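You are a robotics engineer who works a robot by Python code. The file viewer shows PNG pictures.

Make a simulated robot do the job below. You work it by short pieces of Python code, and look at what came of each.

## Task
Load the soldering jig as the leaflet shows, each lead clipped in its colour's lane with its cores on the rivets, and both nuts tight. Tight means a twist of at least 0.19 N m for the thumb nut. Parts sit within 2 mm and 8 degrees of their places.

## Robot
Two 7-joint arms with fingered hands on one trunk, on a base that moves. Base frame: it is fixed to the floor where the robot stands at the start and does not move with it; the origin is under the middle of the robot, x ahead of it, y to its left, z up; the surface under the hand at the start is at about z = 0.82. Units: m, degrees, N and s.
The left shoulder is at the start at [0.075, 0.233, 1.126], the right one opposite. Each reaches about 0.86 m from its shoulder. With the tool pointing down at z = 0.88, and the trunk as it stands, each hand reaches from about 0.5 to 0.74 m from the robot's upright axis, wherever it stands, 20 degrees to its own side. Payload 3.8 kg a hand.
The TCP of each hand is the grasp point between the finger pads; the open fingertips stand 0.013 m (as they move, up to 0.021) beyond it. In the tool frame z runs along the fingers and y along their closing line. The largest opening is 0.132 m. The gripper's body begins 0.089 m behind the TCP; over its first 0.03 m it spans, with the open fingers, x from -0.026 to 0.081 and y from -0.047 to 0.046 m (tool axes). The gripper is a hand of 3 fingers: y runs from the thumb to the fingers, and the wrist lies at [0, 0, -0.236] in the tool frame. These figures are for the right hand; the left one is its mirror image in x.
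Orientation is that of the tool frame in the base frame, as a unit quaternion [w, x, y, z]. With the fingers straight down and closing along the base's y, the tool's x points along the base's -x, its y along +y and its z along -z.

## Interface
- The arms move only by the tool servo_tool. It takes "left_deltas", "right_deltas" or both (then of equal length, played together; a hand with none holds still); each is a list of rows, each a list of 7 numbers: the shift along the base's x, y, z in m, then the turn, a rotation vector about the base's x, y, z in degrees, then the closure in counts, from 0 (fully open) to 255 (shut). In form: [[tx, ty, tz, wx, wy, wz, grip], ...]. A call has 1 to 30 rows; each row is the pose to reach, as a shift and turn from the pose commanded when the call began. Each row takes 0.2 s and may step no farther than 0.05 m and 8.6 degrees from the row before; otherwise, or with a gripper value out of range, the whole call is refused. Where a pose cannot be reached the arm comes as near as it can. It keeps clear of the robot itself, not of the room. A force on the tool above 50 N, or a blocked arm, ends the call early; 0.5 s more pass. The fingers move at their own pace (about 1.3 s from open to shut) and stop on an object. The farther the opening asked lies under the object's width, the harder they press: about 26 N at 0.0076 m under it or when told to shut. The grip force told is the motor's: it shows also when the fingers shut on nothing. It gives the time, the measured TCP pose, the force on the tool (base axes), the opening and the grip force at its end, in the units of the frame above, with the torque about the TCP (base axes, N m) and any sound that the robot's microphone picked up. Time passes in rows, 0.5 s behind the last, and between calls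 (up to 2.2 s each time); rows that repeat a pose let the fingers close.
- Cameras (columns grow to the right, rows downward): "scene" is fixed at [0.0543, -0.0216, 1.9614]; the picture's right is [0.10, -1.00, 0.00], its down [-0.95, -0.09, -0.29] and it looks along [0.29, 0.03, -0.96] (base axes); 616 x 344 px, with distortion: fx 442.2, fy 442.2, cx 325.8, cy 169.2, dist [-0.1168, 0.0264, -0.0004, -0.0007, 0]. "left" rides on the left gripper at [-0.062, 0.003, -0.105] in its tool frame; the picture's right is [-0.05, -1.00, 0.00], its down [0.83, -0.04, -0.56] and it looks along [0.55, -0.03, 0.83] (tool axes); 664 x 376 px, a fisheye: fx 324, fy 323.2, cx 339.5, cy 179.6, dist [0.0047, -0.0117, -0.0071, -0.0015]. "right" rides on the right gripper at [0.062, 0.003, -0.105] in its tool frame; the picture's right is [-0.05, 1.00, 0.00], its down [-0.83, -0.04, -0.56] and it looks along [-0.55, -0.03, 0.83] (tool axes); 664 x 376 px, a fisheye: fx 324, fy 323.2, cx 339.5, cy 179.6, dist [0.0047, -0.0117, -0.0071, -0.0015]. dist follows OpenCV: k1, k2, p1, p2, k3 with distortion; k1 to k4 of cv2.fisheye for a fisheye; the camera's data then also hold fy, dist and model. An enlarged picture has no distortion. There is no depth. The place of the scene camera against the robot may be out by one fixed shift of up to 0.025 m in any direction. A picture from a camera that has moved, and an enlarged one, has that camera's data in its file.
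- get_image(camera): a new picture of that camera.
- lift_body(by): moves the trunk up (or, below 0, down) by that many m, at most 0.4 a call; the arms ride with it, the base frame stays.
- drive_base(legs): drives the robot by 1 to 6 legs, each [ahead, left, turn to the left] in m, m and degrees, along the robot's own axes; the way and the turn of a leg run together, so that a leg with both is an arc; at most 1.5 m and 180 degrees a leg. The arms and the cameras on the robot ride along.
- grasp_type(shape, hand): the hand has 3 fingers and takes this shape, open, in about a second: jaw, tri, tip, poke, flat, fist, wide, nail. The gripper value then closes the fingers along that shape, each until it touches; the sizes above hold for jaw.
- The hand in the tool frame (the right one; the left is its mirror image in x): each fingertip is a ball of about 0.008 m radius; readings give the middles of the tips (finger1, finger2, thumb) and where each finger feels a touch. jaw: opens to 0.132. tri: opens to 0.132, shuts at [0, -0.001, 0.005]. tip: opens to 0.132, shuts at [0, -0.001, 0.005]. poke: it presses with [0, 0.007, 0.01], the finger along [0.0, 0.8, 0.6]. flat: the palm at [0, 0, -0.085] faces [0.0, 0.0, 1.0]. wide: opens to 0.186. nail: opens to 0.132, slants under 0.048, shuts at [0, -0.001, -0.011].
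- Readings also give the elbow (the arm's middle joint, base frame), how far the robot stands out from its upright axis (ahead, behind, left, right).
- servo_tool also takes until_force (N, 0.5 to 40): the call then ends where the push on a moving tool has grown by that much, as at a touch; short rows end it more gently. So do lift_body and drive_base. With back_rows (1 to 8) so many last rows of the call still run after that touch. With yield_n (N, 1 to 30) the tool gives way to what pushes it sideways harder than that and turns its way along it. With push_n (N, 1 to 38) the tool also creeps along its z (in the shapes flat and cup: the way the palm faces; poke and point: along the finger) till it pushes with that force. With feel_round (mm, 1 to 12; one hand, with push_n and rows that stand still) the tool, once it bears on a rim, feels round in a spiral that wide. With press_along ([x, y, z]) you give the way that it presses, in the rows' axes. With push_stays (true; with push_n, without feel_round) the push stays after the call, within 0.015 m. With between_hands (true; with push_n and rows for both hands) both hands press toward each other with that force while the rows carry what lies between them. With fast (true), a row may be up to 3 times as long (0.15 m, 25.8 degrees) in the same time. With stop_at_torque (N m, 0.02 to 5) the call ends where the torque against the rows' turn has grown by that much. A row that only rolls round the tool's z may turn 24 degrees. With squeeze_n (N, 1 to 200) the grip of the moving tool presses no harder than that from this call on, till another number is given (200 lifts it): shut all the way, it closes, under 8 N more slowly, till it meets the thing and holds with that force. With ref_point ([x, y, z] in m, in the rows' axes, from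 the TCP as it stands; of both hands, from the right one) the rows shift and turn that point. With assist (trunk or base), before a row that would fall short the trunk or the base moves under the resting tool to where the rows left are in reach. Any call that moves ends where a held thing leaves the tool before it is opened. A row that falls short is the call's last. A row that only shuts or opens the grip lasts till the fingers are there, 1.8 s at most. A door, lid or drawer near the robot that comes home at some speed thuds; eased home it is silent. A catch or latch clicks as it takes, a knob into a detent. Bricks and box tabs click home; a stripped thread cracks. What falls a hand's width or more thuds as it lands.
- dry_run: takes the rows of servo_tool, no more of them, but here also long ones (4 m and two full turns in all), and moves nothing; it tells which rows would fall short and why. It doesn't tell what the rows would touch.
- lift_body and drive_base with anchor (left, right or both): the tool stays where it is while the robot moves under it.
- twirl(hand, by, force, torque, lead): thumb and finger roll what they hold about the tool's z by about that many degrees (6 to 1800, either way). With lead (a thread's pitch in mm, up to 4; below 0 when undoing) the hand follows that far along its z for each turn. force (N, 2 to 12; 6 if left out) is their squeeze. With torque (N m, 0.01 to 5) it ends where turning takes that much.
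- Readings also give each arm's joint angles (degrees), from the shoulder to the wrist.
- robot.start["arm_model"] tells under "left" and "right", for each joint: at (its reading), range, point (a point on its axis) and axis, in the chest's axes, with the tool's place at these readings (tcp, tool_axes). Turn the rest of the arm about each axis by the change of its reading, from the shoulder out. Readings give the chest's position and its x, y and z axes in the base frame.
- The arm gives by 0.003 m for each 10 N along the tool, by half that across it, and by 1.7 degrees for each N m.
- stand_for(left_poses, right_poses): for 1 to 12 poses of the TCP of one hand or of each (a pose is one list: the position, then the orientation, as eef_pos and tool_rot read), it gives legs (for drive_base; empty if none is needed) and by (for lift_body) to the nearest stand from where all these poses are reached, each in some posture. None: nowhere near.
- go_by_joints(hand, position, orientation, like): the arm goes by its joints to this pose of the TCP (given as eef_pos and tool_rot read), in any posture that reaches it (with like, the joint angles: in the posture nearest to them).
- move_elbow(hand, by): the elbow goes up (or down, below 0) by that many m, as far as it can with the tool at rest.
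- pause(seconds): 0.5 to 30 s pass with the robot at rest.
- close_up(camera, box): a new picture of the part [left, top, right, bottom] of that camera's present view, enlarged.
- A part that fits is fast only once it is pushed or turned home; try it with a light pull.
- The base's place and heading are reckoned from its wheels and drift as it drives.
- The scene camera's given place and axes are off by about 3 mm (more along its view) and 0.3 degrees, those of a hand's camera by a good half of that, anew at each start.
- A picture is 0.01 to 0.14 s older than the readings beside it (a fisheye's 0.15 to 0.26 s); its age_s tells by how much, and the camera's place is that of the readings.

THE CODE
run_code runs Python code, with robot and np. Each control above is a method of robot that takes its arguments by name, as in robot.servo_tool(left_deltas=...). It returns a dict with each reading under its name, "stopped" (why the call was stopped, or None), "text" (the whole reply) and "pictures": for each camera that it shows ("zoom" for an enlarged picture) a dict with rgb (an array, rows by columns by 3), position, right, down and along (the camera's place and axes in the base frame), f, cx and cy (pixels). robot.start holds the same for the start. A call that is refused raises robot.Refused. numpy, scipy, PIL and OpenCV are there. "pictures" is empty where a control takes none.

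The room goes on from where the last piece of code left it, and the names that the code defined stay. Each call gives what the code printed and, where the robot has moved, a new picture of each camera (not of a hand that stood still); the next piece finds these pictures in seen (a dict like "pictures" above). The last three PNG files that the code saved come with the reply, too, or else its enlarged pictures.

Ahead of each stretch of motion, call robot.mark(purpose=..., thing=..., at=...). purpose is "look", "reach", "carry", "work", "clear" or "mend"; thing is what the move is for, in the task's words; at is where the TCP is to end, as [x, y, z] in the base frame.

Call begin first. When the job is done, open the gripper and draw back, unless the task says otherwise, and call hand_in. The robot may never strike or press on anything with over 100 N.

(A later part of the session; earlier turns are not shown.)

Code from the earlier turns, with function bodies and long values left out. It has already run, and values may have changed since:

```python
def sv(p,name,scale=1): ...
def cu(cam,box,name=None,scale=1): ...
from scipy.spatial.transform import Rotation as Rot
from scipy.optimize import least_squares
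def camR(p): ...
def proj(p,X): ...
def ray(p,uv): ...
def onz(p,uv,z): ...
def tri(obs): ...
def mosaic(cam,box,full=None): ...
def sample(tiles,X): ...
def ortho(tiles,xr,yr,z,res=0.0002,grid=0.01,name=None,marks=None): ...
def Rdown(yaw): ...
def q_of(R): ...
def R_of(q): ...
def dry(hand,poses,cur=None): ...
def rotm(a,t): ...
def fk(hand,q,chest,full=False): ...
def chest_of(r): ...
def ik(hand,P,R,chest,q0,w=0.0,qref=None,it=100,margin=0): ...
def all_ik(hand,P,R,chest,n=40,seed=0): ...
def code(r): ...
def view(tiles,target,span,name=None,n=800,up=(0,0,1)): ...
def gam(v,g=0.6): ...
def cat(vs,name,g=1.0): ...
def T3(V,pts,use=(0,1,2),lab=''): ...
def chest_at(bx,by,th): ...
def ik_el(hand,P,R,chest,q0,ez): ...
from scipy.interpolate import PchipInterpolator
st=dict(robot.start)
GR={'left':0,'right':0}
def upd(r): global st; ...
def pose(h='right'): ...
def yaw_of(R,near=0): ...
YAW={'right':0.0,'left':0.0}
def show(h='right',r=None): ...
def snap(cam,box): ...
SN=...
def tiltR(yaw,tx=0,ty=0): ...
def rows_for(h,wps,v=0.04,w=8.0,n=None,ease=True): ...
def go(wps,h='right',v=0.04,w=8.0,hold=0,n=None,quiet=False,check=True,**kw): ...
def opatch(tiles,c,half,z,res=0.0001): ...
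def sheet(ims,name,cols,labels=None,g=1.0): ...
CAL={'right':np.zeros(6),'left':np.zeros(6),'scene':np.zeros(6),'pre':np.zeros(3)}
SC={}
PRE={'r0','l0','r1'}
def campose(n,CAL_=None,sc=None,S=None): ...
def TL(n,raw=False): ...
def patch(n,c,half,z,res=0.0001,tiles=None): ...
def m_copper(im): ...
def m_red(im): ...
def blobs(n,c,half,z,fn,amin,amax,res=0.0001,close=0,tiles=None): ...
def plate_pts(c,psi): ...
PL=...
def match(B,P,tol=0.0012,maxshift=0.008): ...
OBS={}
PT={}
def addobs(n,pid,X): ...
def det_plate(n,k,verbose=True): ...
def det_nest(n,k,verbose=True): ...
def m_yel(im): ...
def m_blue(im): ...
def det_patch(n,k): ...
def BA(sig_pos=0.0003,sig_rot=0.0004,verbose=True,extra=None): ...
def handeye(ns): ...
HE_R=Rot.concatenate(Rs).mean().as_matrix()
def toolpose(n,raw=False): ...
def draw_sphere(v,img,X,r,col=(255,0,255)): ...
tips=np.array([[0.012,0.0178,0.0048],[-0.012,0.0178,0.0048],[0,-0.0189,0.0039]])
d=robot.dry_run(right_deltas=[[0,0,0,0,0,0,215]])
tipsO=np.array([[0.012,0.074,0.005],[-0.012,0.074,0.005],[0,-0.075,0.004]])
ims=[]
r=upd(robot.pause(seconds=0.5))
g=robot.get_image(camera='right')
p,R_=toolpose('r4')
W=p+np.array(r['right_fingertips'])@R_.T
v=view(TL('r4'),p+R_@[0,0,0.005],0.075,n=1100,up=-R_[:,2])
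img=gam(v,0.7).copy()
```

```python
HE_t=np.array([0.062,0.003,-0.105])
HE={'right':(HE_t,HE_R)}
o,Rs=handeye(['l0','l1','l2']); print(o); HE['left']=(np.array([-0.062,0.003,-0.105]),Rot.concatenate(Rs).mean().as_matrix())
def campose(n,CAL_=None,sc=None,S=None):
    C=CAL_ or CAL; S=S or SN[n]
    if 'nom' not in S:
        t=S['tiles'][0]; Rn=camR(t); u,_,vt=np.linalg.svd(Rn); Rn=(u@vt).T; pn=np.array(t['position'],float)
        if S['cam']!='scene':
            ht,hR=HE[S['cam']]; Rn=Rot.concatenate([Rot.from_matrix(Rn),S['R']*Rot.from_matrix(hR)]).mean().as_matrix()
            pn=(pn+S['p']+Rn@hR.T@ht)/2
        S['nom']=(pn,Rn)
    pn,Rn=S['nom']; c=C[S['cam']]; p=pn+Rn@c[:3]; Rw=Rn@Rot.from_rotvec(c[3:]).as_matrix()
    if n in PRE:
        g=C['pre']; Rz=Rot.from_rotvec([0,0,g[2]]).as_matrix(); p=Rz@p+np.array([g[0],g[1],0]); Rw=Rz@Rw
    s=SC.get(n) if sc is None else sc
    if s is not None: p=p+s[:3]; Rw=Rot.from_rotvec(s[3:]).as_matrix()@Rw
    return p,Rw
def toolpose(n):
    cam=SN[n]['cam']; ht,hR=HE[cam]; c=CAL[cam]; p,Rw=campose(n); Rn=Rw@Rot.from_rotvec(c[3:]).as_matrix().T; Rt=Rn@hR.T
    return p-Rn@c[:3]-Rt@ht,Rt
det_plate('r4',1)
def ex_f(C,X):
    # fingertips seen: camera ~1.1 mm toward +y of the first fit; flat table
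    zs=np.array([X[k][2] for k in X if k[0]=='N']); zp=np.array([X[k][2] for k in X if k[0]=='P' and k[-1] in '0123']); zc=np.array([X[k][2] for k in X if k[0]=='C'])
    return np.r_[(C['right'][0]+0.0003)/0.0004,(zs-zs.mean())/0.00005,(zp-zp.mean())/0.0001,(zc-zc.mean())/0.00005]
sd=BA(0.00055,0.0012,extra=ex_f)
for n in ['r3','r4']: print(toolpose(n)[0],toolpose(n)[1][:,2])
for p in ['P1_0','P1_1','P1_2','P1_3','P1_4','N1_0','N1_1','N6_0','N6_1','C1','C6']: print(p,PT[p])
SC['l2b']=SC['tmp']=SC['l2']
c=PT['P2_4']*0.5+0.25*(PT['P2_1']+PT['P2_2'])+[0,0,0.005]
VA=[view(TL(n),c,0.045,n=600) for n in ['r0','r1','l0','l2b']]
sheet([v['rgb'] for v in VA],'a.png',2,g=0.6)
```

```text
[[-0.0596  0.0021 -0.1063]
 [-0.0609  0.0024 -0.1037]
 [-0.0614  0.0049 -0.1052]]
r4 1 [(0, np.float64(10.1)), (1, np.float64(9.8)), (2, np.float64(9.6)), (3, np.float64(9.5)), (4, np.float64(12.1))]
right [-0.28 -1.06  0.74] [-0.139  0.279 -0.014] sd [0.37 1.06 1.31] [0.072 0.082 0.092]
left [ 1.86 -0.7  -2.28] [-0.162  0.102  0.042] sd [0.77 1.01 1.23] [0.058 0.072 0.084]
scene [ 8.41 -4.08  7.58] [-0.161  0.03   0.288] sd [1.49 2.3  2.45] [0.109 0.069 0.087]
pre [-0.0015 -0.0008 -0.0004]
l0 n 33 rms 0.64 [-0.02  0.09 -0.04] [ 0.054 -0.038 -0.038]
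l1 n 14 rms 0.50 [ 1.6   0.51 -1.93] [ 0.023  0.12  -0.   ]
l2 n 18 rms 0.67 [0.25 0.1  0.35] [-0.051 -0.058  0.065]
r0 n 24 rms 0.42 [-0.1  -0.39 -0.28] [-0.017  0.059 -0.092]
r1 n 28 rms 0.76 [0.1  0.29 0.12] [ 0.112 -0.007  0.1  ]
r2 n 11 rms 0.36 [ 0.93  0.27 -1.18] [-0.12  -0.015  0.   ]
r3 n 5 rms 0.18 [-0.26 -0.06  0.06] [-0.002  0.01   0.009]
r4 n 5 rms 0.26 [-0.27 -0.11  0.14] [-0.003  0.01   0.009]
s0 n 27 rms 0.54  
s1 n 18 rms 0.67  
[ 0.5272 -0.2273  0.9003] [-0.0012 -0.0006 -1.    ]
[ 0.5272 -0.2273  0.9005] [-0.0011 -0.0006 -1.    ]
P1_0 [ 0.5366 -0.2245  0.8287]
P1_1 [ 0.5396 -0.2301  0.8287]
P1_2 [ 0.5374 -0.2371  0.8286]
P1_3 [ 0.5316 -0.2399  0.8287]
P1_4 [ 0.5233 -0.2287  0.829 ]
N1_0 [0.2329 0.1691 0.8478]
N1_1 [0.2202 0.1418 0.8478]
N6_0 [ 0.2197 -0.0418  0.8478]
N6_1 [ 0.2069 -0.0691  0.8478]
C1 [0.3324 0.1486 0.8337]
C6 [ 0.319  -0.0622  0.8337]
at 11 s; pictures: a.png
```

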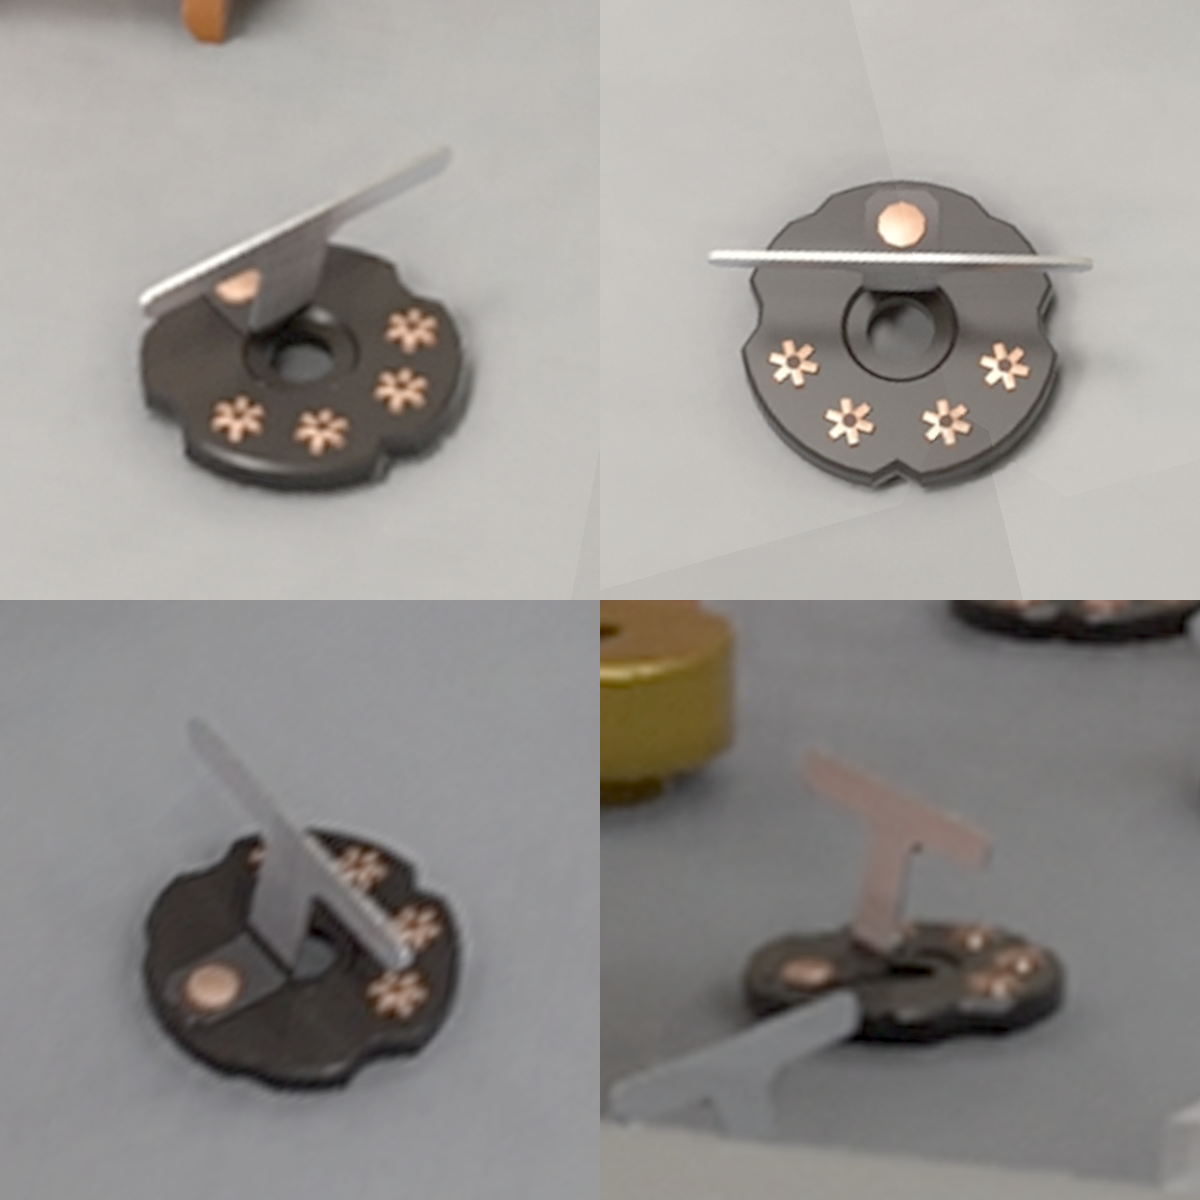

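```python
def fit_plate(k):
    ids=[i for i in range(5) if 'P%d_%d'%(k,i) in sd]; X=np.array([PT['P%d_%d'%(k,i)][:2] for i in ids]); w=np.array([1 if i<4 else 0.3 for i in ids])[:,None]
    s=least_squares(lambda x:((plate_pts(x[:2],x[2])[ids]-X)*w).ravel()*1e3,PL[k],x_scale=[1e-3,1e-3,1]); return s.x,np.abs(s.fun).max()
for k in PL:
    x,e=fit_plate(k); PL[k]=list(x); print(k,x,round(e,2))
ZP=0.8287
def loc(k,X):
    c=PL[k]; a=np.radians(c[2]); d=np.array(X)-[c[0],c[1],ZP]; return (np.array([d[0]*np.cos(a)+d[1]*np.sin(a),-d[0]*np.sin(a)+d[1]*np.cos(a),d[2]])*1e3).round(2)
def t3(V,pts):
    return tri([(v,u) for v,u in zip(V,pts) if u is not None])
for lab,pts in {'endA mid':[(143,306),(108,258),(408,358),(388,250)],'endB mid':[(452,155),(492,263),(190,122),(203,160)],
  'stem foot A':[(252,333),None,(293,375),None],'stem foot B':[None,None,(246,327),None]}.items():
    if sum(p is not None for p in pts)>1:
        X,res=t3(VA,pts); print(lab,loc(2,X),(res*1e3).round(2))
print(loc(2,onz(VA[2],[(293,375),(246,327)],ZP+0.0003)[0]),loc(2,onz(VA[2],[(293,375),(246,327)],ZP+0.0003)[1]))
# side views of other plates from the left camera
ims=[]
for k in [3,4,5,6]:
    ims.append(view(TL('l2b'),[PL[k][0],PL[k][1],0.834],0.04,n=400)['rgb'])
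for n in ['r0','r2','r4','l0']: ims.append(view(TL(n),[PL[1][0],PL[1][1],0.834],0.04,n=400)['rgb'])
sheet(ims,'a.png',4,g=0.6)
```

```text
1 [  0.5308  -0.2311 -17.9637] 0.15
2 [   0.5382   -0.2948 -133.9925] 0.14
3 [  0.5194  -0.3587 126.4193] 0.13
4 [ 0.5566 -0.4095 91.4261] 0.19
5 [  0.5536  -0.4577 106.1613] 0.14
6 [ 0.5132 -0.4551 66.4152] 0.17
endA mid [ -0.13 -13.99  12.47] [0.09 0.04 0.08 0.11]
endB mid [-0.21 14.2  12.33] [0.26 0.09 0.06 0.29]
stem foot A [-2.47 -2.67  0.87] [0.15 0.15]
[-2.23 -2.47  0.3 ] [-2.5   3.44  0.3 ]
at 11 s; pictures: a.png
```

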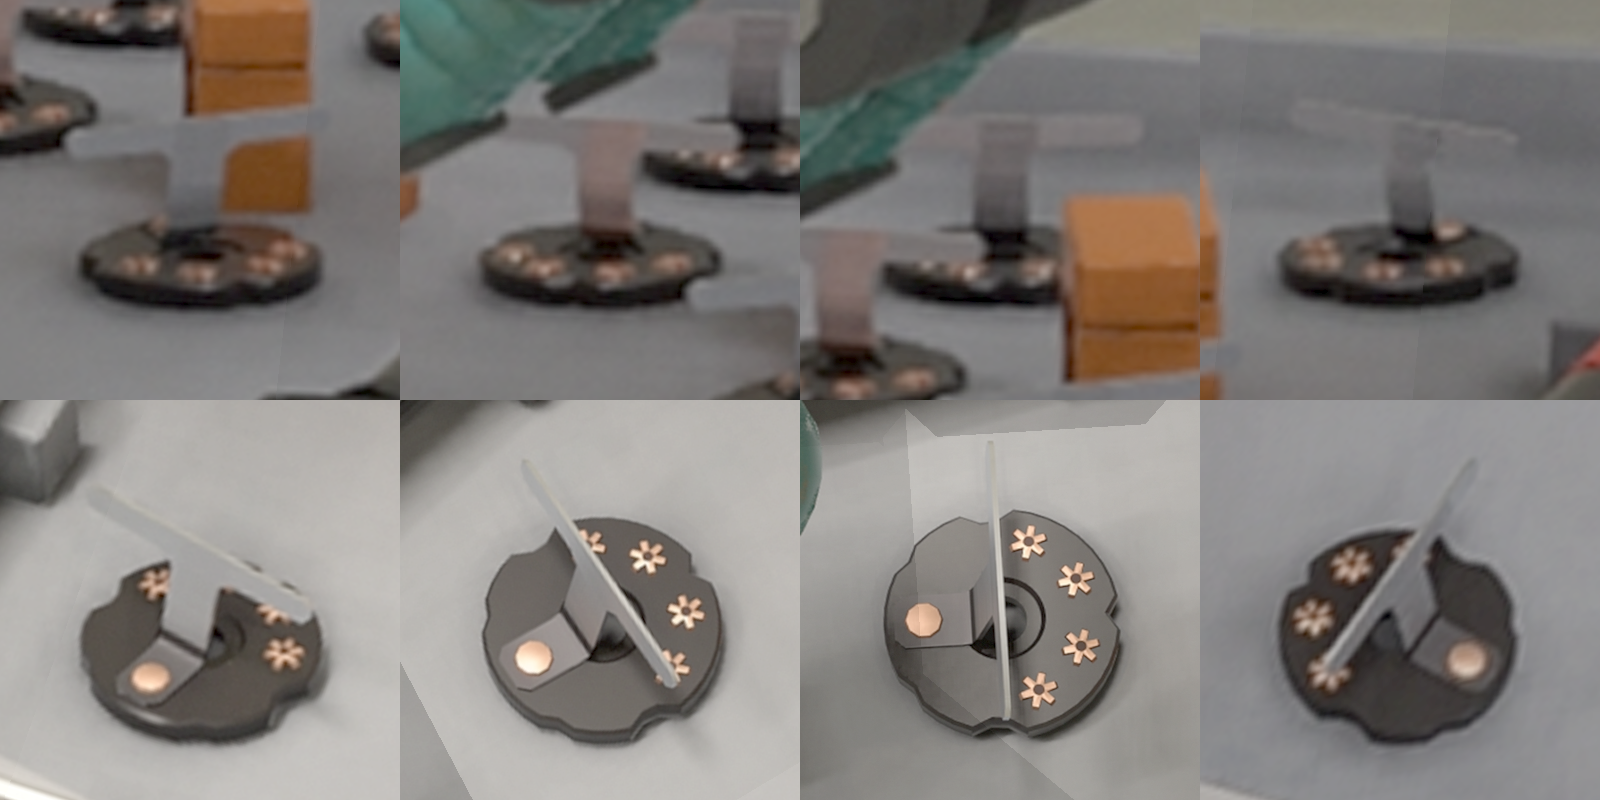

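```python
print(loc(1,campose('r4')[0]),loc(2,campose('r1')[0]),loc(3,campose('r1')[0]),loc(4,campose('r1')[0]),loc(4,campose('r0')[0]),loc(6,campose('r0')[0]))
ims=[view(TL('r4'),[PL[1][0],PL[1][1],0.836],0.032,n=700)['rgb'],view(TL('r1'),[PL[4][0],PL[4][1],0.836],0.032,n=700)['rgb'],view(TL('r1'),[PL[3][0],PL[3][1],0.836],0.032,n=700)['rgb'],view(TL('r0'),[PL[4][0],PL[4][1],0.836],0.032,n=700)['rgb']]
sheet(ims,'a.png',2,g=0.9)
```

```text
[ -3.54 -59.93 175.66] [ 98.33   1.53 265.48] [ 22.42  43.69 265.48] [ 45.06  84.48 265.48] [ 58.5  370.09 362.23] [-44.34 338.62 362.23]
at 11 s; pictures: a.png
```

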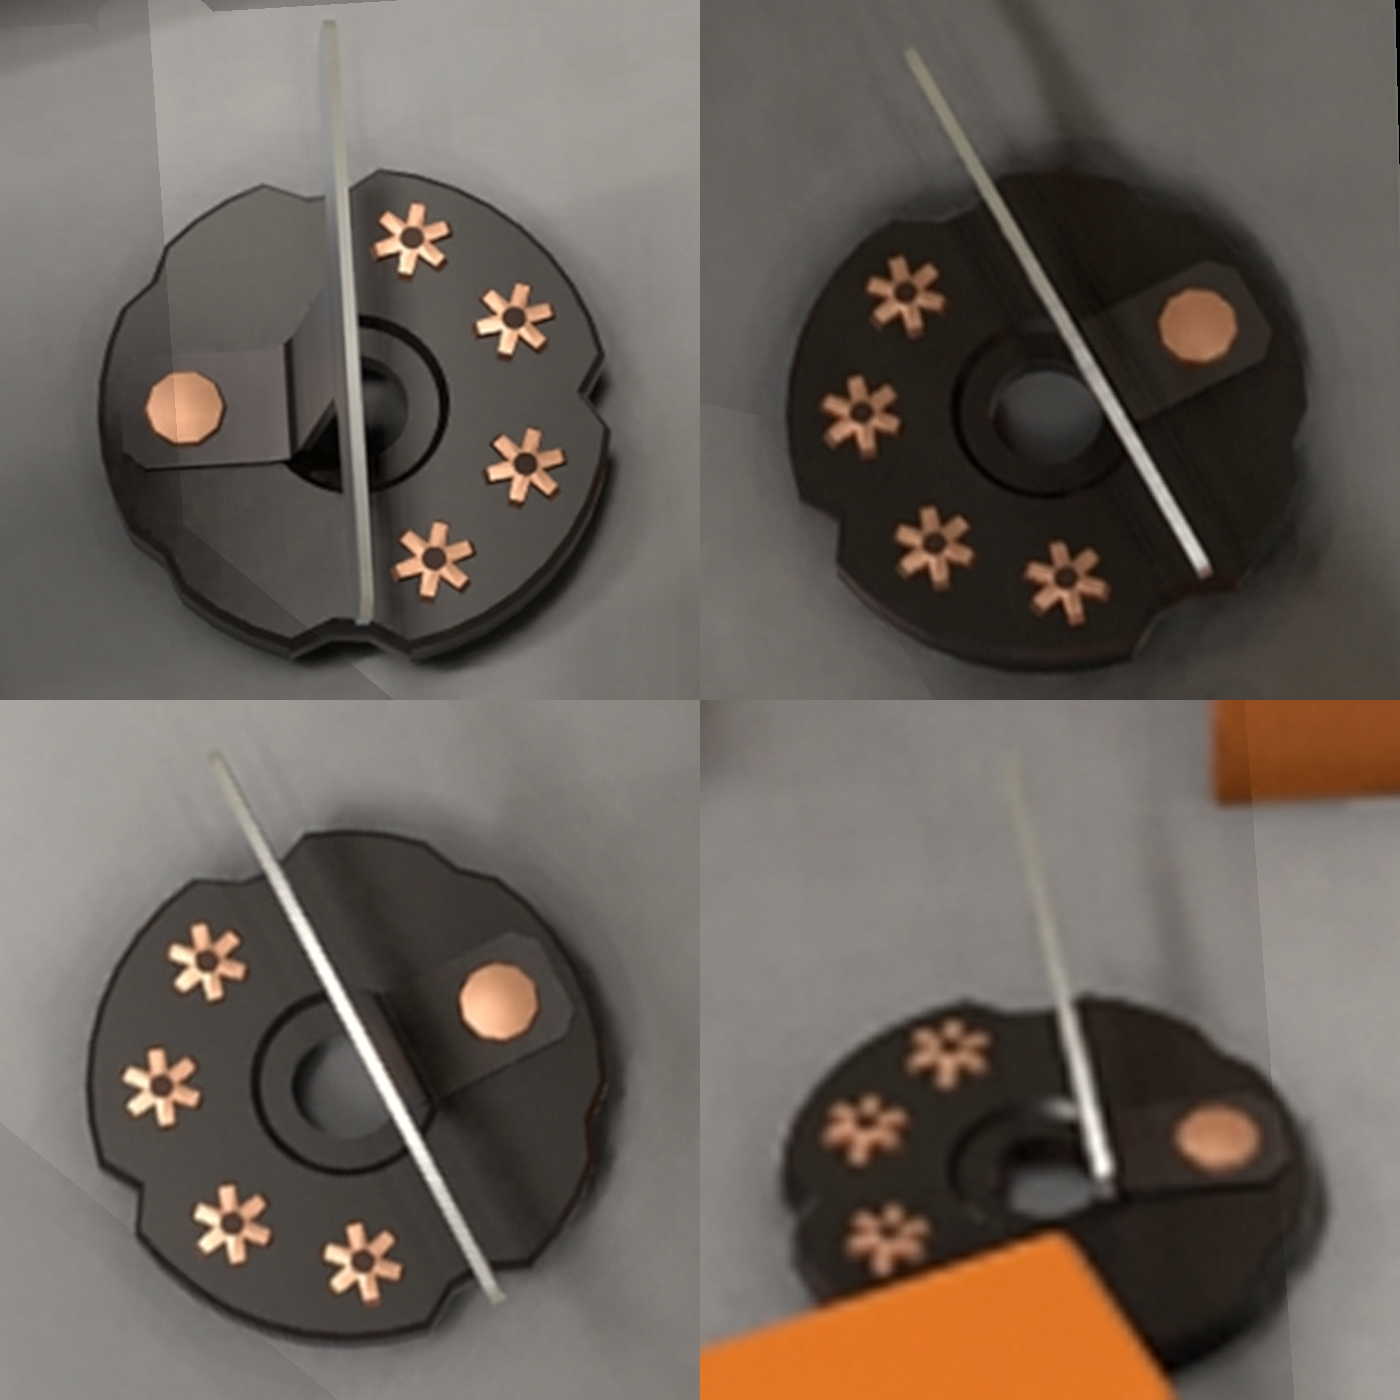

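```python
CMD={'right':[toolpose('r4')[0],Rdown(75.46)],'left':[toolpose('l2')[0],pose('left')[1]]}
def rows_for(h,wps,v=0.04,w=8.0,n=None,ease=True):
    p0,R0=CMD[h]; y0=yaw_of(R0,YAW[h])
    for _ in range(3):
        t0=(Rdown(y0).inv()*R0).as_rotvec(degrees=True); y0-=t0[2]
    t0=(Rdown(y0).inv()*R0).as_rotvec(degrees=True)
    K=[np.r_[p0,y0,GR[h],t0[0],t0[1]]]
    for wp in wps:
        t=list(wp[3:])+[0,0]; K.append(np.r_[np.array(wp[0],float),wp[1],K[-1][4] if wp[2] is None else wp[2],t[0],t[1]])
    K=np.array(K); d=np.diff(K,axis=0)
    seg=np.maximum(np.maximum(np.linalg.norm(d[:,:3],axis=1)/v,np.linalg.norm(d[:,[3,5,6]],axis=1)/w),0.3)
    s=np.r_[0,np.cumsum(seg)]
    f=PchipInterpolator(s,K,axis=0) if len(K)>2 else (lambda u:K[0]+np.outer(np.asarray(u)/s[-1],K[1]-K[0]))
    u=np.linspace(0,s[-1],600); Q=f(u); dq=np.diff(Q,axis=0)
    L=np.r_[0,np.cumsum(np.maximum(np.maximum(np.linalg.norm(dq[:,:3],axis=1)/v,np.linalg.norm(dq[:,[3,5,6]],axis=1)/w),1e-6))]
    def prof(N):
        a=np.ones(N)
        if ease and N>=3: a[0]=0.55; a[-1]=0.45
        return a
    N=1
    while prof(N).sum()<L[-1]-1e-6: N+=1
    if n: N=max(N,n)
    a=np.cumsum(prof(N)); Q=f(np.interp(a/a[-1]*L[-1],L,u))
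    return [[float(x) for x in np.r_[q[:3]-p0,(tiltR(q[3],q[5],q[6])*R0.inv()).as_rotvec(degrees=True),int(round(np.clip(q[4],0,255)))]] for q in Q],K[-1]
def show(h='right'):
    p,R=pose(h); dr=(CMD[h][1].inv()*R).as_rotvec(degrees=True)
    print(h,'t=%.1f'%st['time_s'],'read',p,'read-cmd mm',((p-CMD[h][0])*1e3).round(1),'drot',dr.round(2),'F',st[h+'_force'],'M',st[h+'_moment'],'w',st[h+'_grip_width'],'gf',st[h+'_grasp_force'],'q',st[h+'_joint angles'],'el',st[h+'_elbow'],'| stopped:',st.get('stopped'))
BASEK=set(robot.start.keys())
def extras(r):
    for k in r:
        if k not in BASEK and not k.startswith('left_'): print('  ',k,':',r[k])
def go(wps,h='right',v=0.04,w=8.0,hold=0,n=None,check=True,**kw):
    rows,K=rows_for(h,wps,v,w,n); rows+= [rows[-1]]*hold
    assert len(rows)<=30,len(rows)
    if check:
        d=robot.dry_run(**{h+'_deltas':rows})
        if 'would fall short' in d['text']: raise RuntimeError(d['text'])
    r=upd(robot.servo_tool(**{h+'_deltas':rows},**kw)); GR[h]=rows[-1][6]; YAW[h]=K[3]
    CMD[h]=[K[:3].copy(),tiltR(K[3],K[5],K[6])]; show(h); extras(r)
    if r['stopped'] or 'push_n' in kw or 'yield_n' in kw: CMD[h][0]=pose(h)[0]
    return r
def grip(g,h='right',n=1,**kw):
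    r=upd(robot.servo_tool(**{h+'_deltas':[[0,0,0,0,0,0,g]]*n},**kw)); GR[h]=g; show(h); extras(r); print('   tips',r[h+'_fingertips']); return r
def box_of(cam,X,m=12):
    g=robot.get_image(camera=cam)['pictures'][cam]; uv=proj(g,X); return [uv[:,0].min()-m,uv[:,1].min()-m,uv[:,0].max()+m,uv[:,1].max()+m]
NS=[0]
def look(cam,X,rad=0.02,name=None):
    X=np.atleast_2d(np.array(X,float)); P=np.concatenate([X+rad*np.array(d) for d in [(1,0,0),(-1,0,0),(0,1,0),(0,-1,0),(0,0,.6),(0,0,-.6)]])
    b=box_of(cam,P,4); W,H=(616,344) if cam=='scene' else (664,376); b=[max(b[0],0),max(b[1],0),min(b[2],W),min(b[3],H)]
    NS[0]+=1; n=name or '%s_%d'%(cam[0],NS[0]); SN[n]=snap(cam,b); return n
GP=np.array([0,-0.0005,0.0043])
def plate_grasp(k,side):
    """side=+1: thumb on the rivet side"""
    c=PL[k]; a=np.radians(c[2]); X=np.array([c[0]-0.0002*np.cos(a),c[1]-0.0002*np.sin(a),ZP+0.0122])
    yaw=c[2]+(90 if side>0 else 270); tx=-11 if side>0 else 9
    return X-tiltR(yaw,tx).apply(GP),yaw,tx
P,yaw,tx=plate_grasp(1,1); print(P,yaw,tx)
robot.mark(purpose='reach',thing='first plate',at=list(map(float,P)))
go([(P+[0,0,0.025],yaw,228,tx),(P,yaw,228,tx)],v=0.015,w=5,hold=2)
print(st['right_fingertips'])
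a=look('right',P-[0,0,0.008],0.025); b=look('left',P,0.03); SC[b]=SC['l2']
sheet([view(TL(a),P-[0,0,0.008],0.06,n=750)['rgb'],view(TL(b),P,0.06,n=750)['rgb']],'a.png',2,g=0.7)
```

```text
[ 0.5309 -0.2312  0.8452] 72.03626612030148 -11
right t=12.9 read [ 0.5316 -0.23    0.8441] read-cmd mm [ 0.7  1.2 -1.1] drot [-0.07  0.2  -0.12] F [-0.5, 0.2, -0.4] M [0.0, -0.01, -0.02] w 0.0151 gf 0.1 q [94.0, 60.2, -73.0, 64.4, -80.0, 89.9, 51.4] el [0.313, -0.386, 1.1097] | stopped: None
   right_mean force : [0.04, 0.01, -0.62]
   right joints allow a turn about the tool's z of : [120.0, -220.0]
[[0.0123, 0.0152, 0.0052], [-0.012, 0.0148, 0.0045], [0.0001, -0.0156, 0.0037]]
at 13 s; pictures: scene, right, a.png
```

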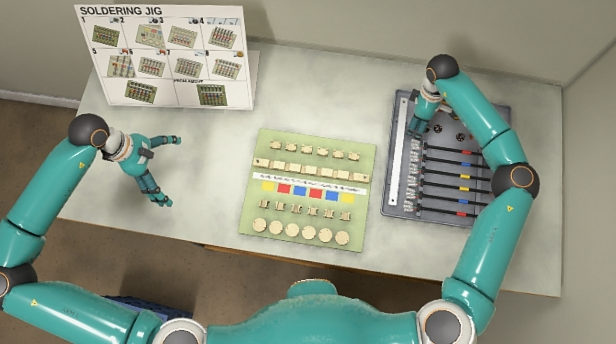

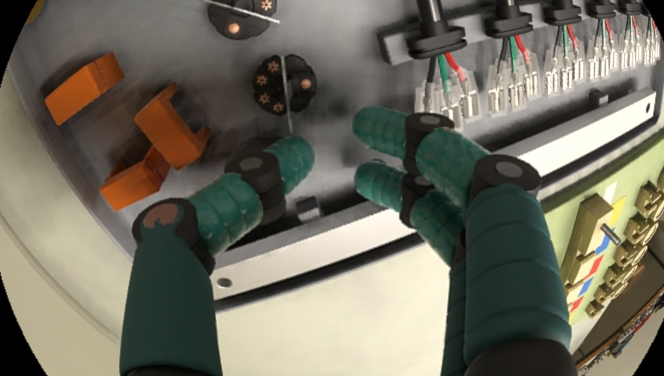

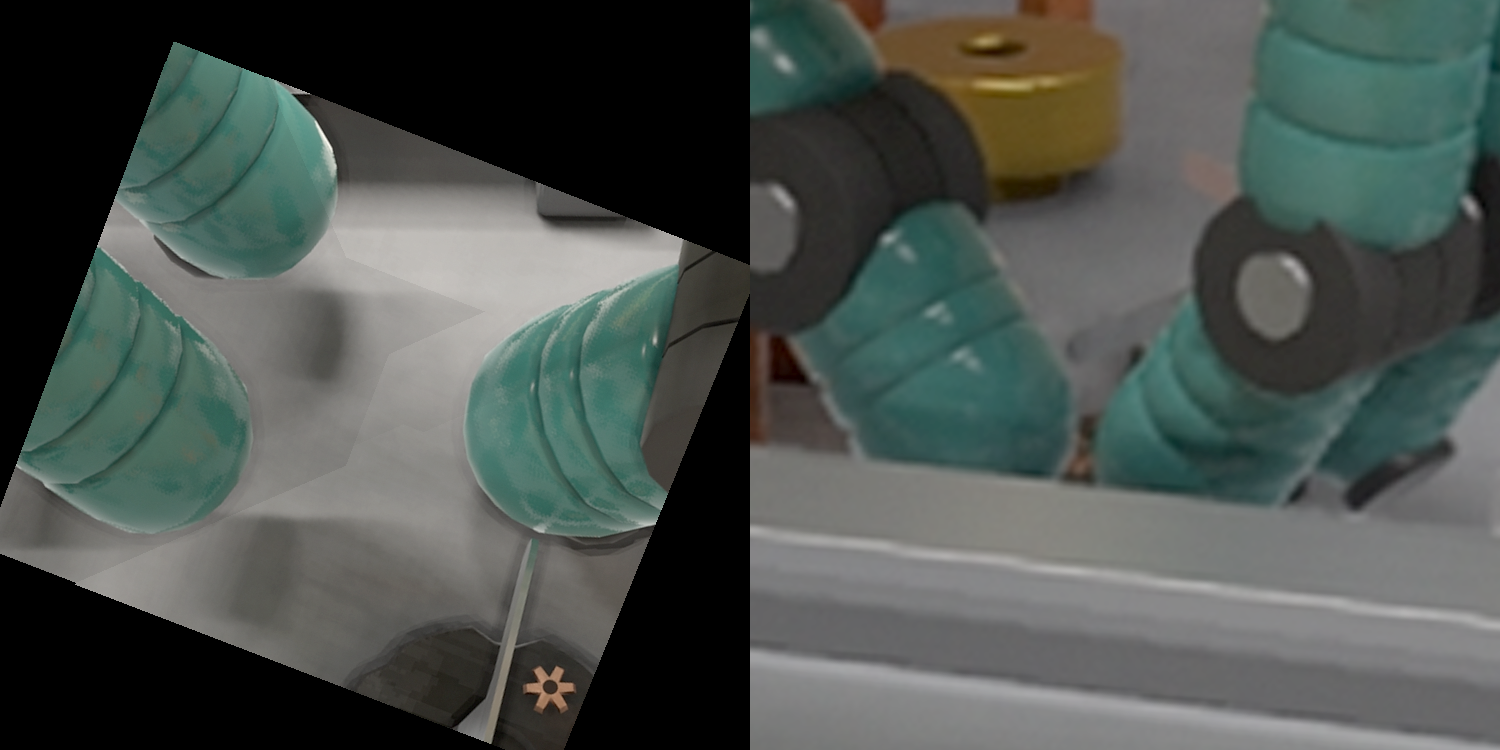

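```python
print(st['text'])
a=look('right',[[0.531,-0.231,0.83],[0.54,-0.29,0.83],[0.58,-0.26,0.83]],0.03)
ortho(TL(a),(0.48,0.62),(-0.32,-0.19),ZP,0.00015,0.01,'a.png',marks=[PL[1],PL[2]])
```

```text
time_s: 12.9
left_eef_pos: [0.3103, 0.355, 0.9844]
left_tool_rot: [-0.123, -0.694, 0.698, -0.122]
left_force: [-0.5, 0.6, 0.8]
left_mean force: [-0.23, -0.11, 0.28]
left_moment: [0.03, -0.02, -0.01]
left_grip_width: 0.1323
left_grasp_force: 0.1
left_shape: jaw
left_fingertips: [[-0.0116, 0.0741, 0.0045], [0.0118, 0.0734, 0.0055], [0.0, -0.0748, 0.0043]]
left_joint angles: [99.2, 95.0, -71.1, 102.9, -58.1, 82.5, 21.1]
left_elbow: [0.0247, 0.5244, 1.2018]
right_eef_pos: [0.5316, -0.23, 0.8441]
right_tool_rot: [-0.058, -0.586, 0.804, 0.077]
right_force: [-0.5, 0.2, -0.4]
right_mean force: [0.04, 0.01, -0.62]
right_moment: [0.0, -0.01, -0.02]
right_grip_width: 0.0151
right_grasp_force: 0.1
right_shape: tip
right_fingertips: [[0.0123, 0.0152, 0.0052], [-0.012, 0.0148, 0.0045], [0.0001, -0.0156, 0.0037]]
right_joint angles: [94.0, 60.2, -73.0, 64.4, -80.0, 89.9, 51.4]
right_elbow: [0.313, -0.386, 1.1097]
right joints allow a turn about the tool's z of: [120.0, -220.0]
trunk travel left (down, up): [-0.415, 0.067]
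robot x, y, heading: [-0.085, -0.0276, 9.5]
stands out: [0.673, 0.28, 0.597, 0.485]
chest position: [-0.0632, -0.0212, 1.1198]
chest axes: [[0.92, 0.149, -0.3626], [-0.1599, 0.9871, 0.0], [0.3579, 0.058, 0.9319]]
at 13 s; pictures: a.png
```

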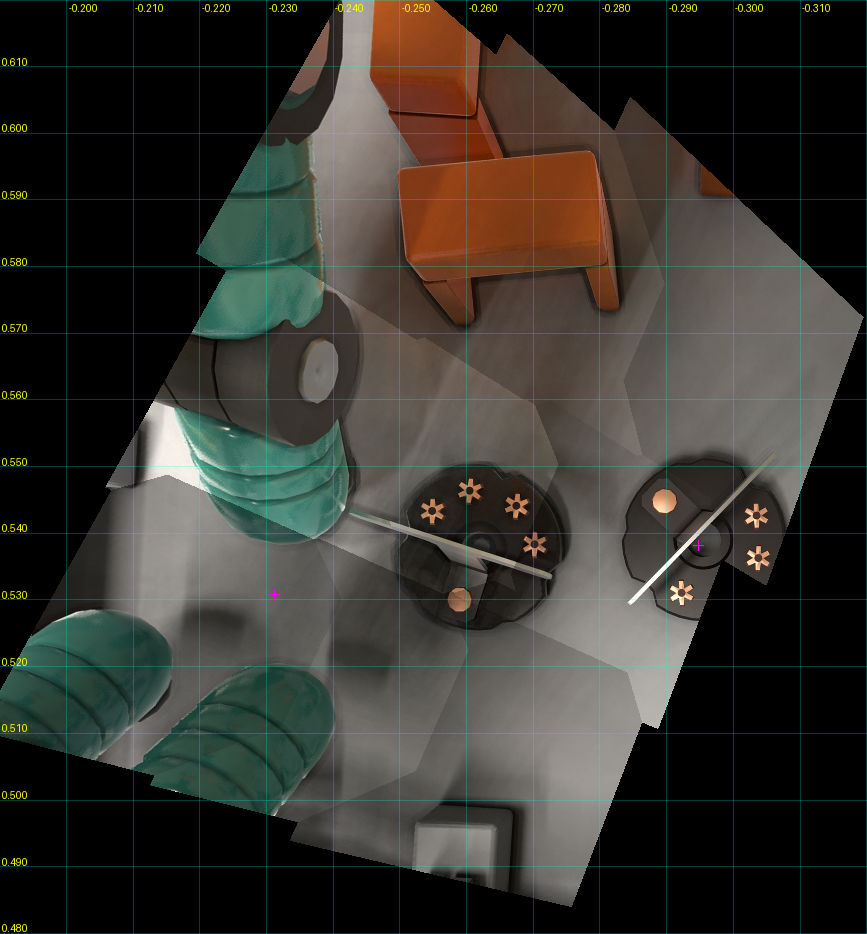

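```python
o,Rs=handeye([a]); print(o)
def fit_plate_in(n,c,z=None,stars_only=False,half=0.021,verbose=True):
    z=ZP if z is None else z
    B,im=blobs(n,c[:2],half,z,m_copper,3,22,close=3)
    m=match(B,plate_pts(c[:2],c[2]))
    full=np.median([B[j,2] for i,j in m]); m=[(i,j) for i,j in m if (i<4 and B[j,2]>0.85*full) or (i==4 and B[j,2]>10 and not stars_only)]
    ids=[i for i,j in m]; X=B[[j for i,j in m],:2]; w=np.array([1 if i<4 else 0.3 for i in ids])[:,None]
    s=least_squares(lambda x:(((plate_pts([0,0],x[2])*x[3]+x[:2])[ids]-X)*w).ravel()*1e3,list(c[:3])+[1.0],x_scale=[1e-3,1e-3,1,0.01])
    if verbose: print(n,'plate',s.x,'ids',ids,'res %.2f'%np.abs(s.fun).max())
    return s.x
x=fit_plate_in(a,[0.538,-0.262,-18]); x2=fit_plate_in(a,PL[2]); print(PL[2])
for n in ['r1','r3','r4']: fit_plate_in(n,PL[1])
print(toolpose(a)[0],CMD['right'][0])
p,R_=toolpose(a); W=p+np.array(st['right_fingertips'])@R_.T
v=view(TL(b),P,0.06,n=750); img=gam(v,0.7).copy()
for X in W: draw_sphere(v,img,X,0.008)
v=view(TL('r_1'),P,0.06,n=750); img2=gam(v,0.7).copy()
for X in W: draw_sphere(v,img2,X,0.008)
sheet([img,img2],'a.png',2)
print(rows_for('right',[(P+[0,0,0.025],yaw,228,tx),(P,yaw,228,tx)],v=0.015,w=5)[0])
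```

```text
[[ 0.0628  0.0047 -0.1046]]
r_3 plate [  0.5377  -0.2615 -18.1442   0.9858] ids [0, 1, 2, 3, 4] res 0.07
r_3 plate [   0.5392   -0.2953 -134.1864    0.9826] ids [0, 1, 3, 4] res 0.05
[np.float64(0.5381778093802407), np.float64(-0.2947556097329488), np.float64(-133.99247328834238)]
r1 plate [  0.5308  -0.2312 -17.871    0.9871] ids [0, 1, 2, 3, 4] res 0.06
r3 plate [  0.5309  -0.2312 -18.0458   0.9838] ids [0, 1, 2, 3, 4] res 0.04
r4 plate [  0.5309  -0.2312 -18.0202   0.9838] ids [0, 1, 2, 3, 4] res 0.04
[ 0.5307 -0.23    0.8441] [ 0.5309 -0.2312  0.8452]
[[0.0, 0.0, 0.006875052517811842, 7.95138670365879e-16, -7.95138670365879e-16, -9.939233379573487e-17, 228.0], [0.0, 0.0, 0.019375020309737256, 0.0, 0.0, 0.0, 228.0], [0.0, 0.0, 0.018125023633124182, 0.0, 0.0, 0.0, 228.0], [0.0, 0.0, 0.005625023831293041, 0.0, 0.0, 0.0, 228.0], [0.0, 0.0, 0.0, 0.0, 0.0, 0.0, 228.0]]
at 13 s; pictures: a.png
```

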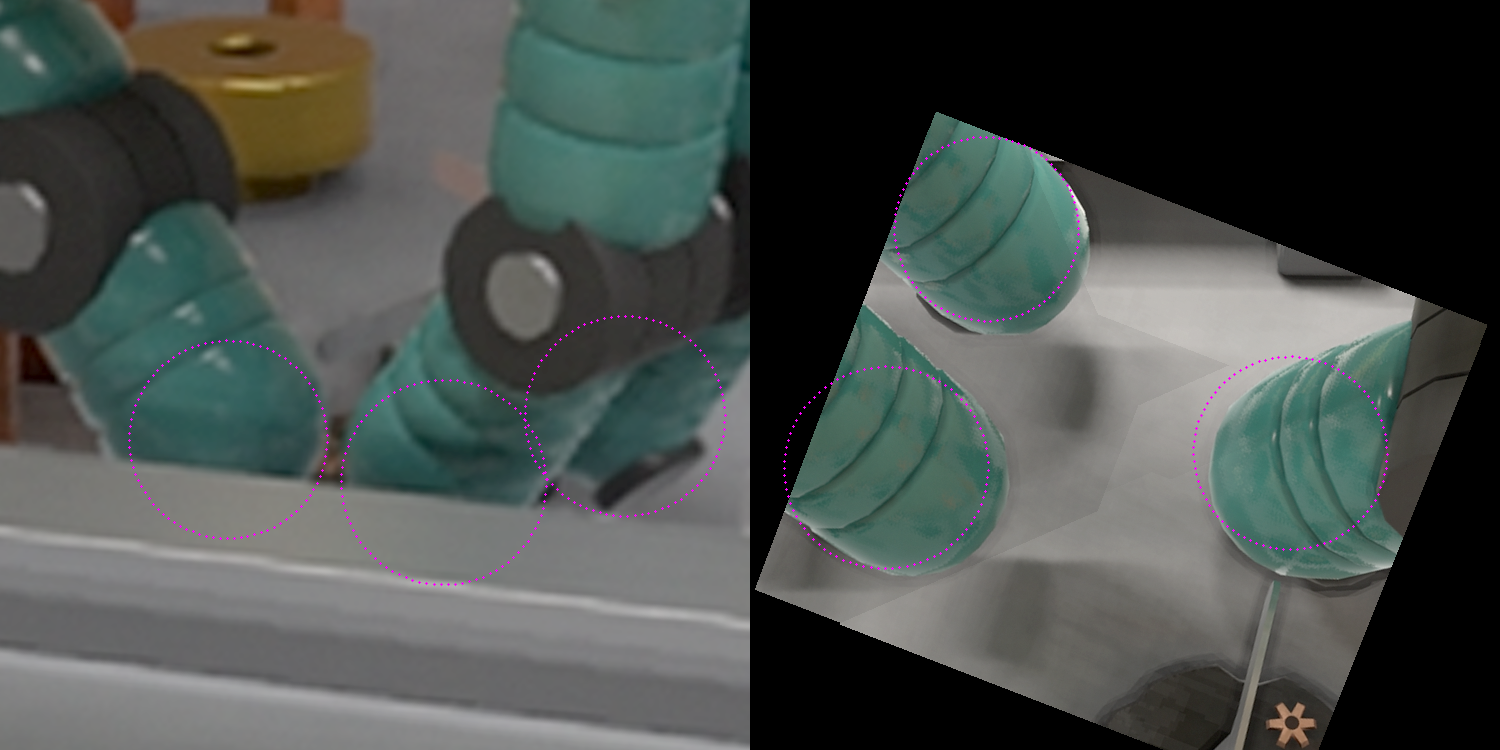

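```python
def plate_pts(c,psi):
    a=np.radians(psi+np.array([67.2,24.7,-24.7,-67.2,180])); r=np.array([8.77,8.77,8.77,8.77,7.9])*1e-3
    return np.c_[c[0]+r*np.cos(a),c[1]+r*np.sin(a)]
def localize(n,sp=0.001,sr=0.0012,verbose=True):
    ob=[(k[1],v) for k,v in OBS.items() if k[0]==n and k[1] in sd]
    X=np.array([PT[p] for p,v in ob]); V=np.array([v for p,v in ob])
    def f(x):
        p,Rw=campose(n,sc=x); d=X-p; d/=np.linalg.norm(d,axis=1,keepdims=True); e=(V@Rw.T-d)/0.0003
        nn=np.linalg.norm(e,axis=1,keepdims=True); e=e/(1+(nn/2)**2)**0.25
        return np.r_[e.ravel(),x[:3]/sp,x[3:]/sr]
    s=least_squares(f,np.zeros(6),x_scale=1e-3); SC[n]=s.x
    if verbose: print('loc',n,len(ob),'pts',(s.x[:3]*1e3).round(2),np.degrees(s.x[3:]).round(3),'rms %.2f'%np.sqrt((s.fun[:-6]**2).sum()/len(ob)),'sd',(np.sqrt(np.diag(np.linalg.inv(s.jac.T@s.jac)))[:3]*1e3).round(2))
def sync(n,rot=False):
    h=SN[n]['cam']; p,R_=toolpose(n); print('sync',h,p,'moved by mm',((p-CMD[h][0])*1e3).round(2),'drot',(CMD[h][1].inv()*Rot.from_matrix(R_)).as_rotvec(degrees=True).round(2)); CMD[h][0]=p
    if rot: CMD[h][1]=Rot.from_matrix(R_)
det_plate('r_3',2); localize('r_3'); sync('r_3')
x=fit_plate_in('r_3',[0.537,-0.261,-18]); PL[1]=list(x[:3])
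for i in range(5):
    PT['Q1_%d'%i]=PT.pop('P1_%d'%i); sd['Q1_%d'%i]=sd.pop('P1_%d'%i)
    for k in [k for k in OBS if k[1]=='P1_%d'%i]: OBS[(k[0],'Q1_%d'%i)]=OBS.pop(k)
det_plate('r_3',1)
for i in range(5): sd['P1_%d'%i]=np.zeros(3)
GP=np.array([0.0006,-0.0018,0.0043])
P,yaw,tx=plate_grasp(1,1); print(P,yaw,tx)
robot.mark(purpose='mend',thing='first plate',at=list(map(float,P)))
go([(CMD['right'][0]+[0,0,0.022],yaw,228,tx),(P+[0,0,0.022],yaw,228,tx)],v=0.015,w=5)
a=look('right',[[PL[1][0],PL[1][1],ZP]],0.02); det_plate(a,1); localize(a); sync(a)
sheet([view(TL(a),P-[0,0,0.008],0.06,n=750)['rgb']],'a.png',1,g=0.7)
```

```text
r_3 2 [(0, np.float64(9.3)), (1, np.float64(9.4)), (3, np.float64(9.4)), (4, np.float64(12.2))]
loc r_3 4 pts [-1.07  0.49 -0.14] [0.005 0.01  0.01 ] rms 0.58 sd [0.14 0.14 0.25]
sync right [ 0.5296 -0.2295  0.844 ] moved by mm [-1.38  1.63 -1.26] drot [-0.05  0.12 -0.17]
r_3 plate [  0.5366  -0.261  -18.1285   0.9992] ids [0, 1, 2, 3, 4] res 0.07
r_3 1 [(0, np.float64(9.3)), (1, np.float64(9.2)), (2, np.float64(9.1)), (3, np.float64(8.8)), (4, np.float64(11.6))]
[ 0.5357 -0.2601  0.8455] 71.87154989501104 -11
right t=14.3 read [ 0.537  -0.2606  0.8676] read-cmd mm [ 1.3 -0.5  0.1] drot [-0.16  0.15 -0.13] F [0.1, 0.3, -0.5] M [-0.01, 0.03, 0.03] w 0.0151 gf 0.0 q [95.2, 62.9, -72.2, 62.3, -79.3, 92.8, 47.4] el [0.3075, -0.3956, 1.1243] | stopped: None
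   right joints allow a turn about the tool's z of : [120.0, -220.0]
r_4 1 [(0, np.float64(10.0)), (1, np.float64(9.8)), (2, np.float64(9.1)), (3, np.float64(9.2)), (4, np.float64(12.1))]
loc r_4 5 pts [-0.09  1.26 -0.02] [ 0.011 -0.005  0.001] rms 0.93 sd [0.18 0.23 0.4 ]
sync right [ 0.5362 -0.2593  0.8679] moved by mm [0.53 0.77 0.42] drot [-0.13  0.13 -0.24]
at 14 s; pictures: scene, right, a.png
```

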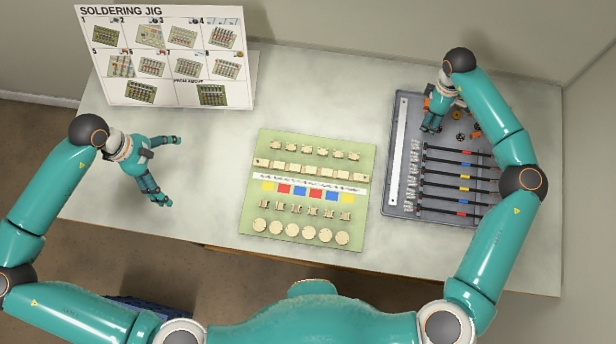

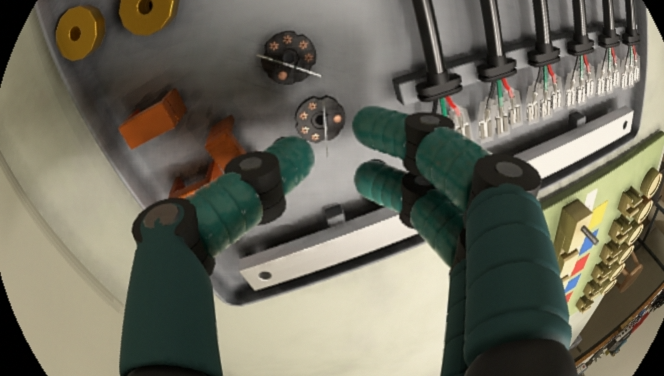

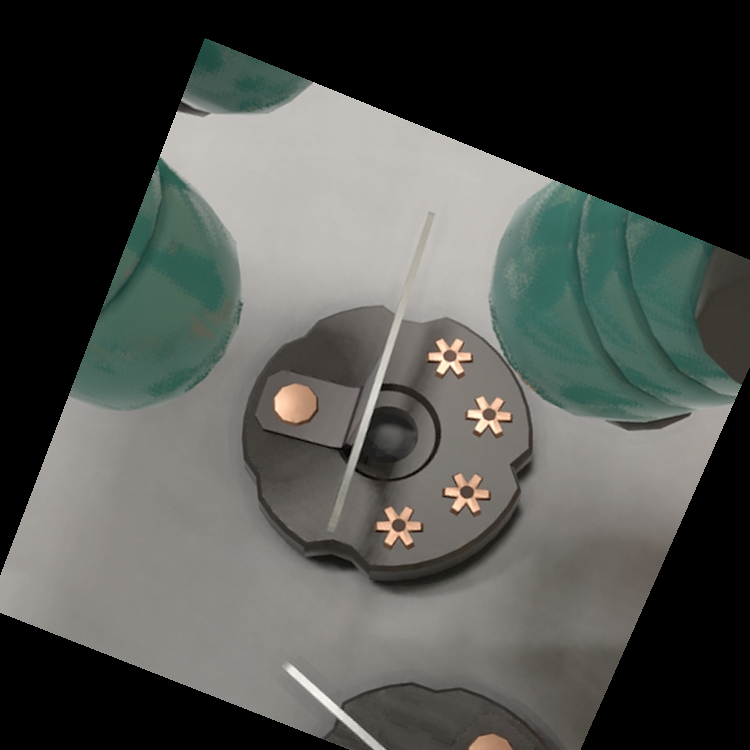

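```python
CMD['right'][0]=CMD['right'][0]-np.array([0.0002,0.0003,0.0002])
robot.mark(purpose='reach',thing='first plate',at=list(map(float,P)))
go([(P,yaw,228,tx)],v=0.008,w=5,hold=2)
a=look('right',[[PL[1][0],PL[1][1],ZP],[PL[2][0],PL[2][1],ZP],P],0.022); det_plate(a,2); localize(a); sync(a); fit_plate_in(a,PL[1])
b=look('left',P,0.03); SC[b]=SC['l2']
sheet([view(TL(a),P-[0,0,0.008],0.06,n=750)['rgb'],view(TL(b),P,0.06,n=750)['rgb']],'a.png',2,g=0.7)
```

```text
right t=15.6 read [ 0.5355 -0.2616  0.8454] read-cmd mm [-0.2 -1.5 -0.1] drot [-0.16  0.16 -0.29] F [-0.7, 0.3, -0.1] M [-0.01, 0.0, 0.03] w 0.0151 gf 0.0 q [93.3, 62.1, -72.5, 61.8, -79.9, 90.7, 46.9] el [0.311, -0.3947, 1.1101] | stopped: None
   right_mean force : [-0.22, 0.22, -0.1]
   right joints allow a turn about the tool's z of : [120.0, -220.0]
r_5 2 [(0, np.float64(8.6)), (1, np.float64(8.6)), (2, np.float64(8.6)), (3, np.float64(8.7)), (4, np.float64(11.5))]
loc r_5 5 pts [-0.26  0.03 -0.48] [-0.004  0.003  0.025] rms 0.57 sd [0.15 0.15 0.25]
sync right [ 0.5351 -0.2614  0.8454] moved by mm [-0.56 -1.29 -0.1 ] drot [-0.12  0.16 -0.32]
r_5 plate [  0.5365  -0.2611 -18.0599   0.9938] ids [0, 3, 4] res 0.06
at 16 s; pictures: scene, right, a.png
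```

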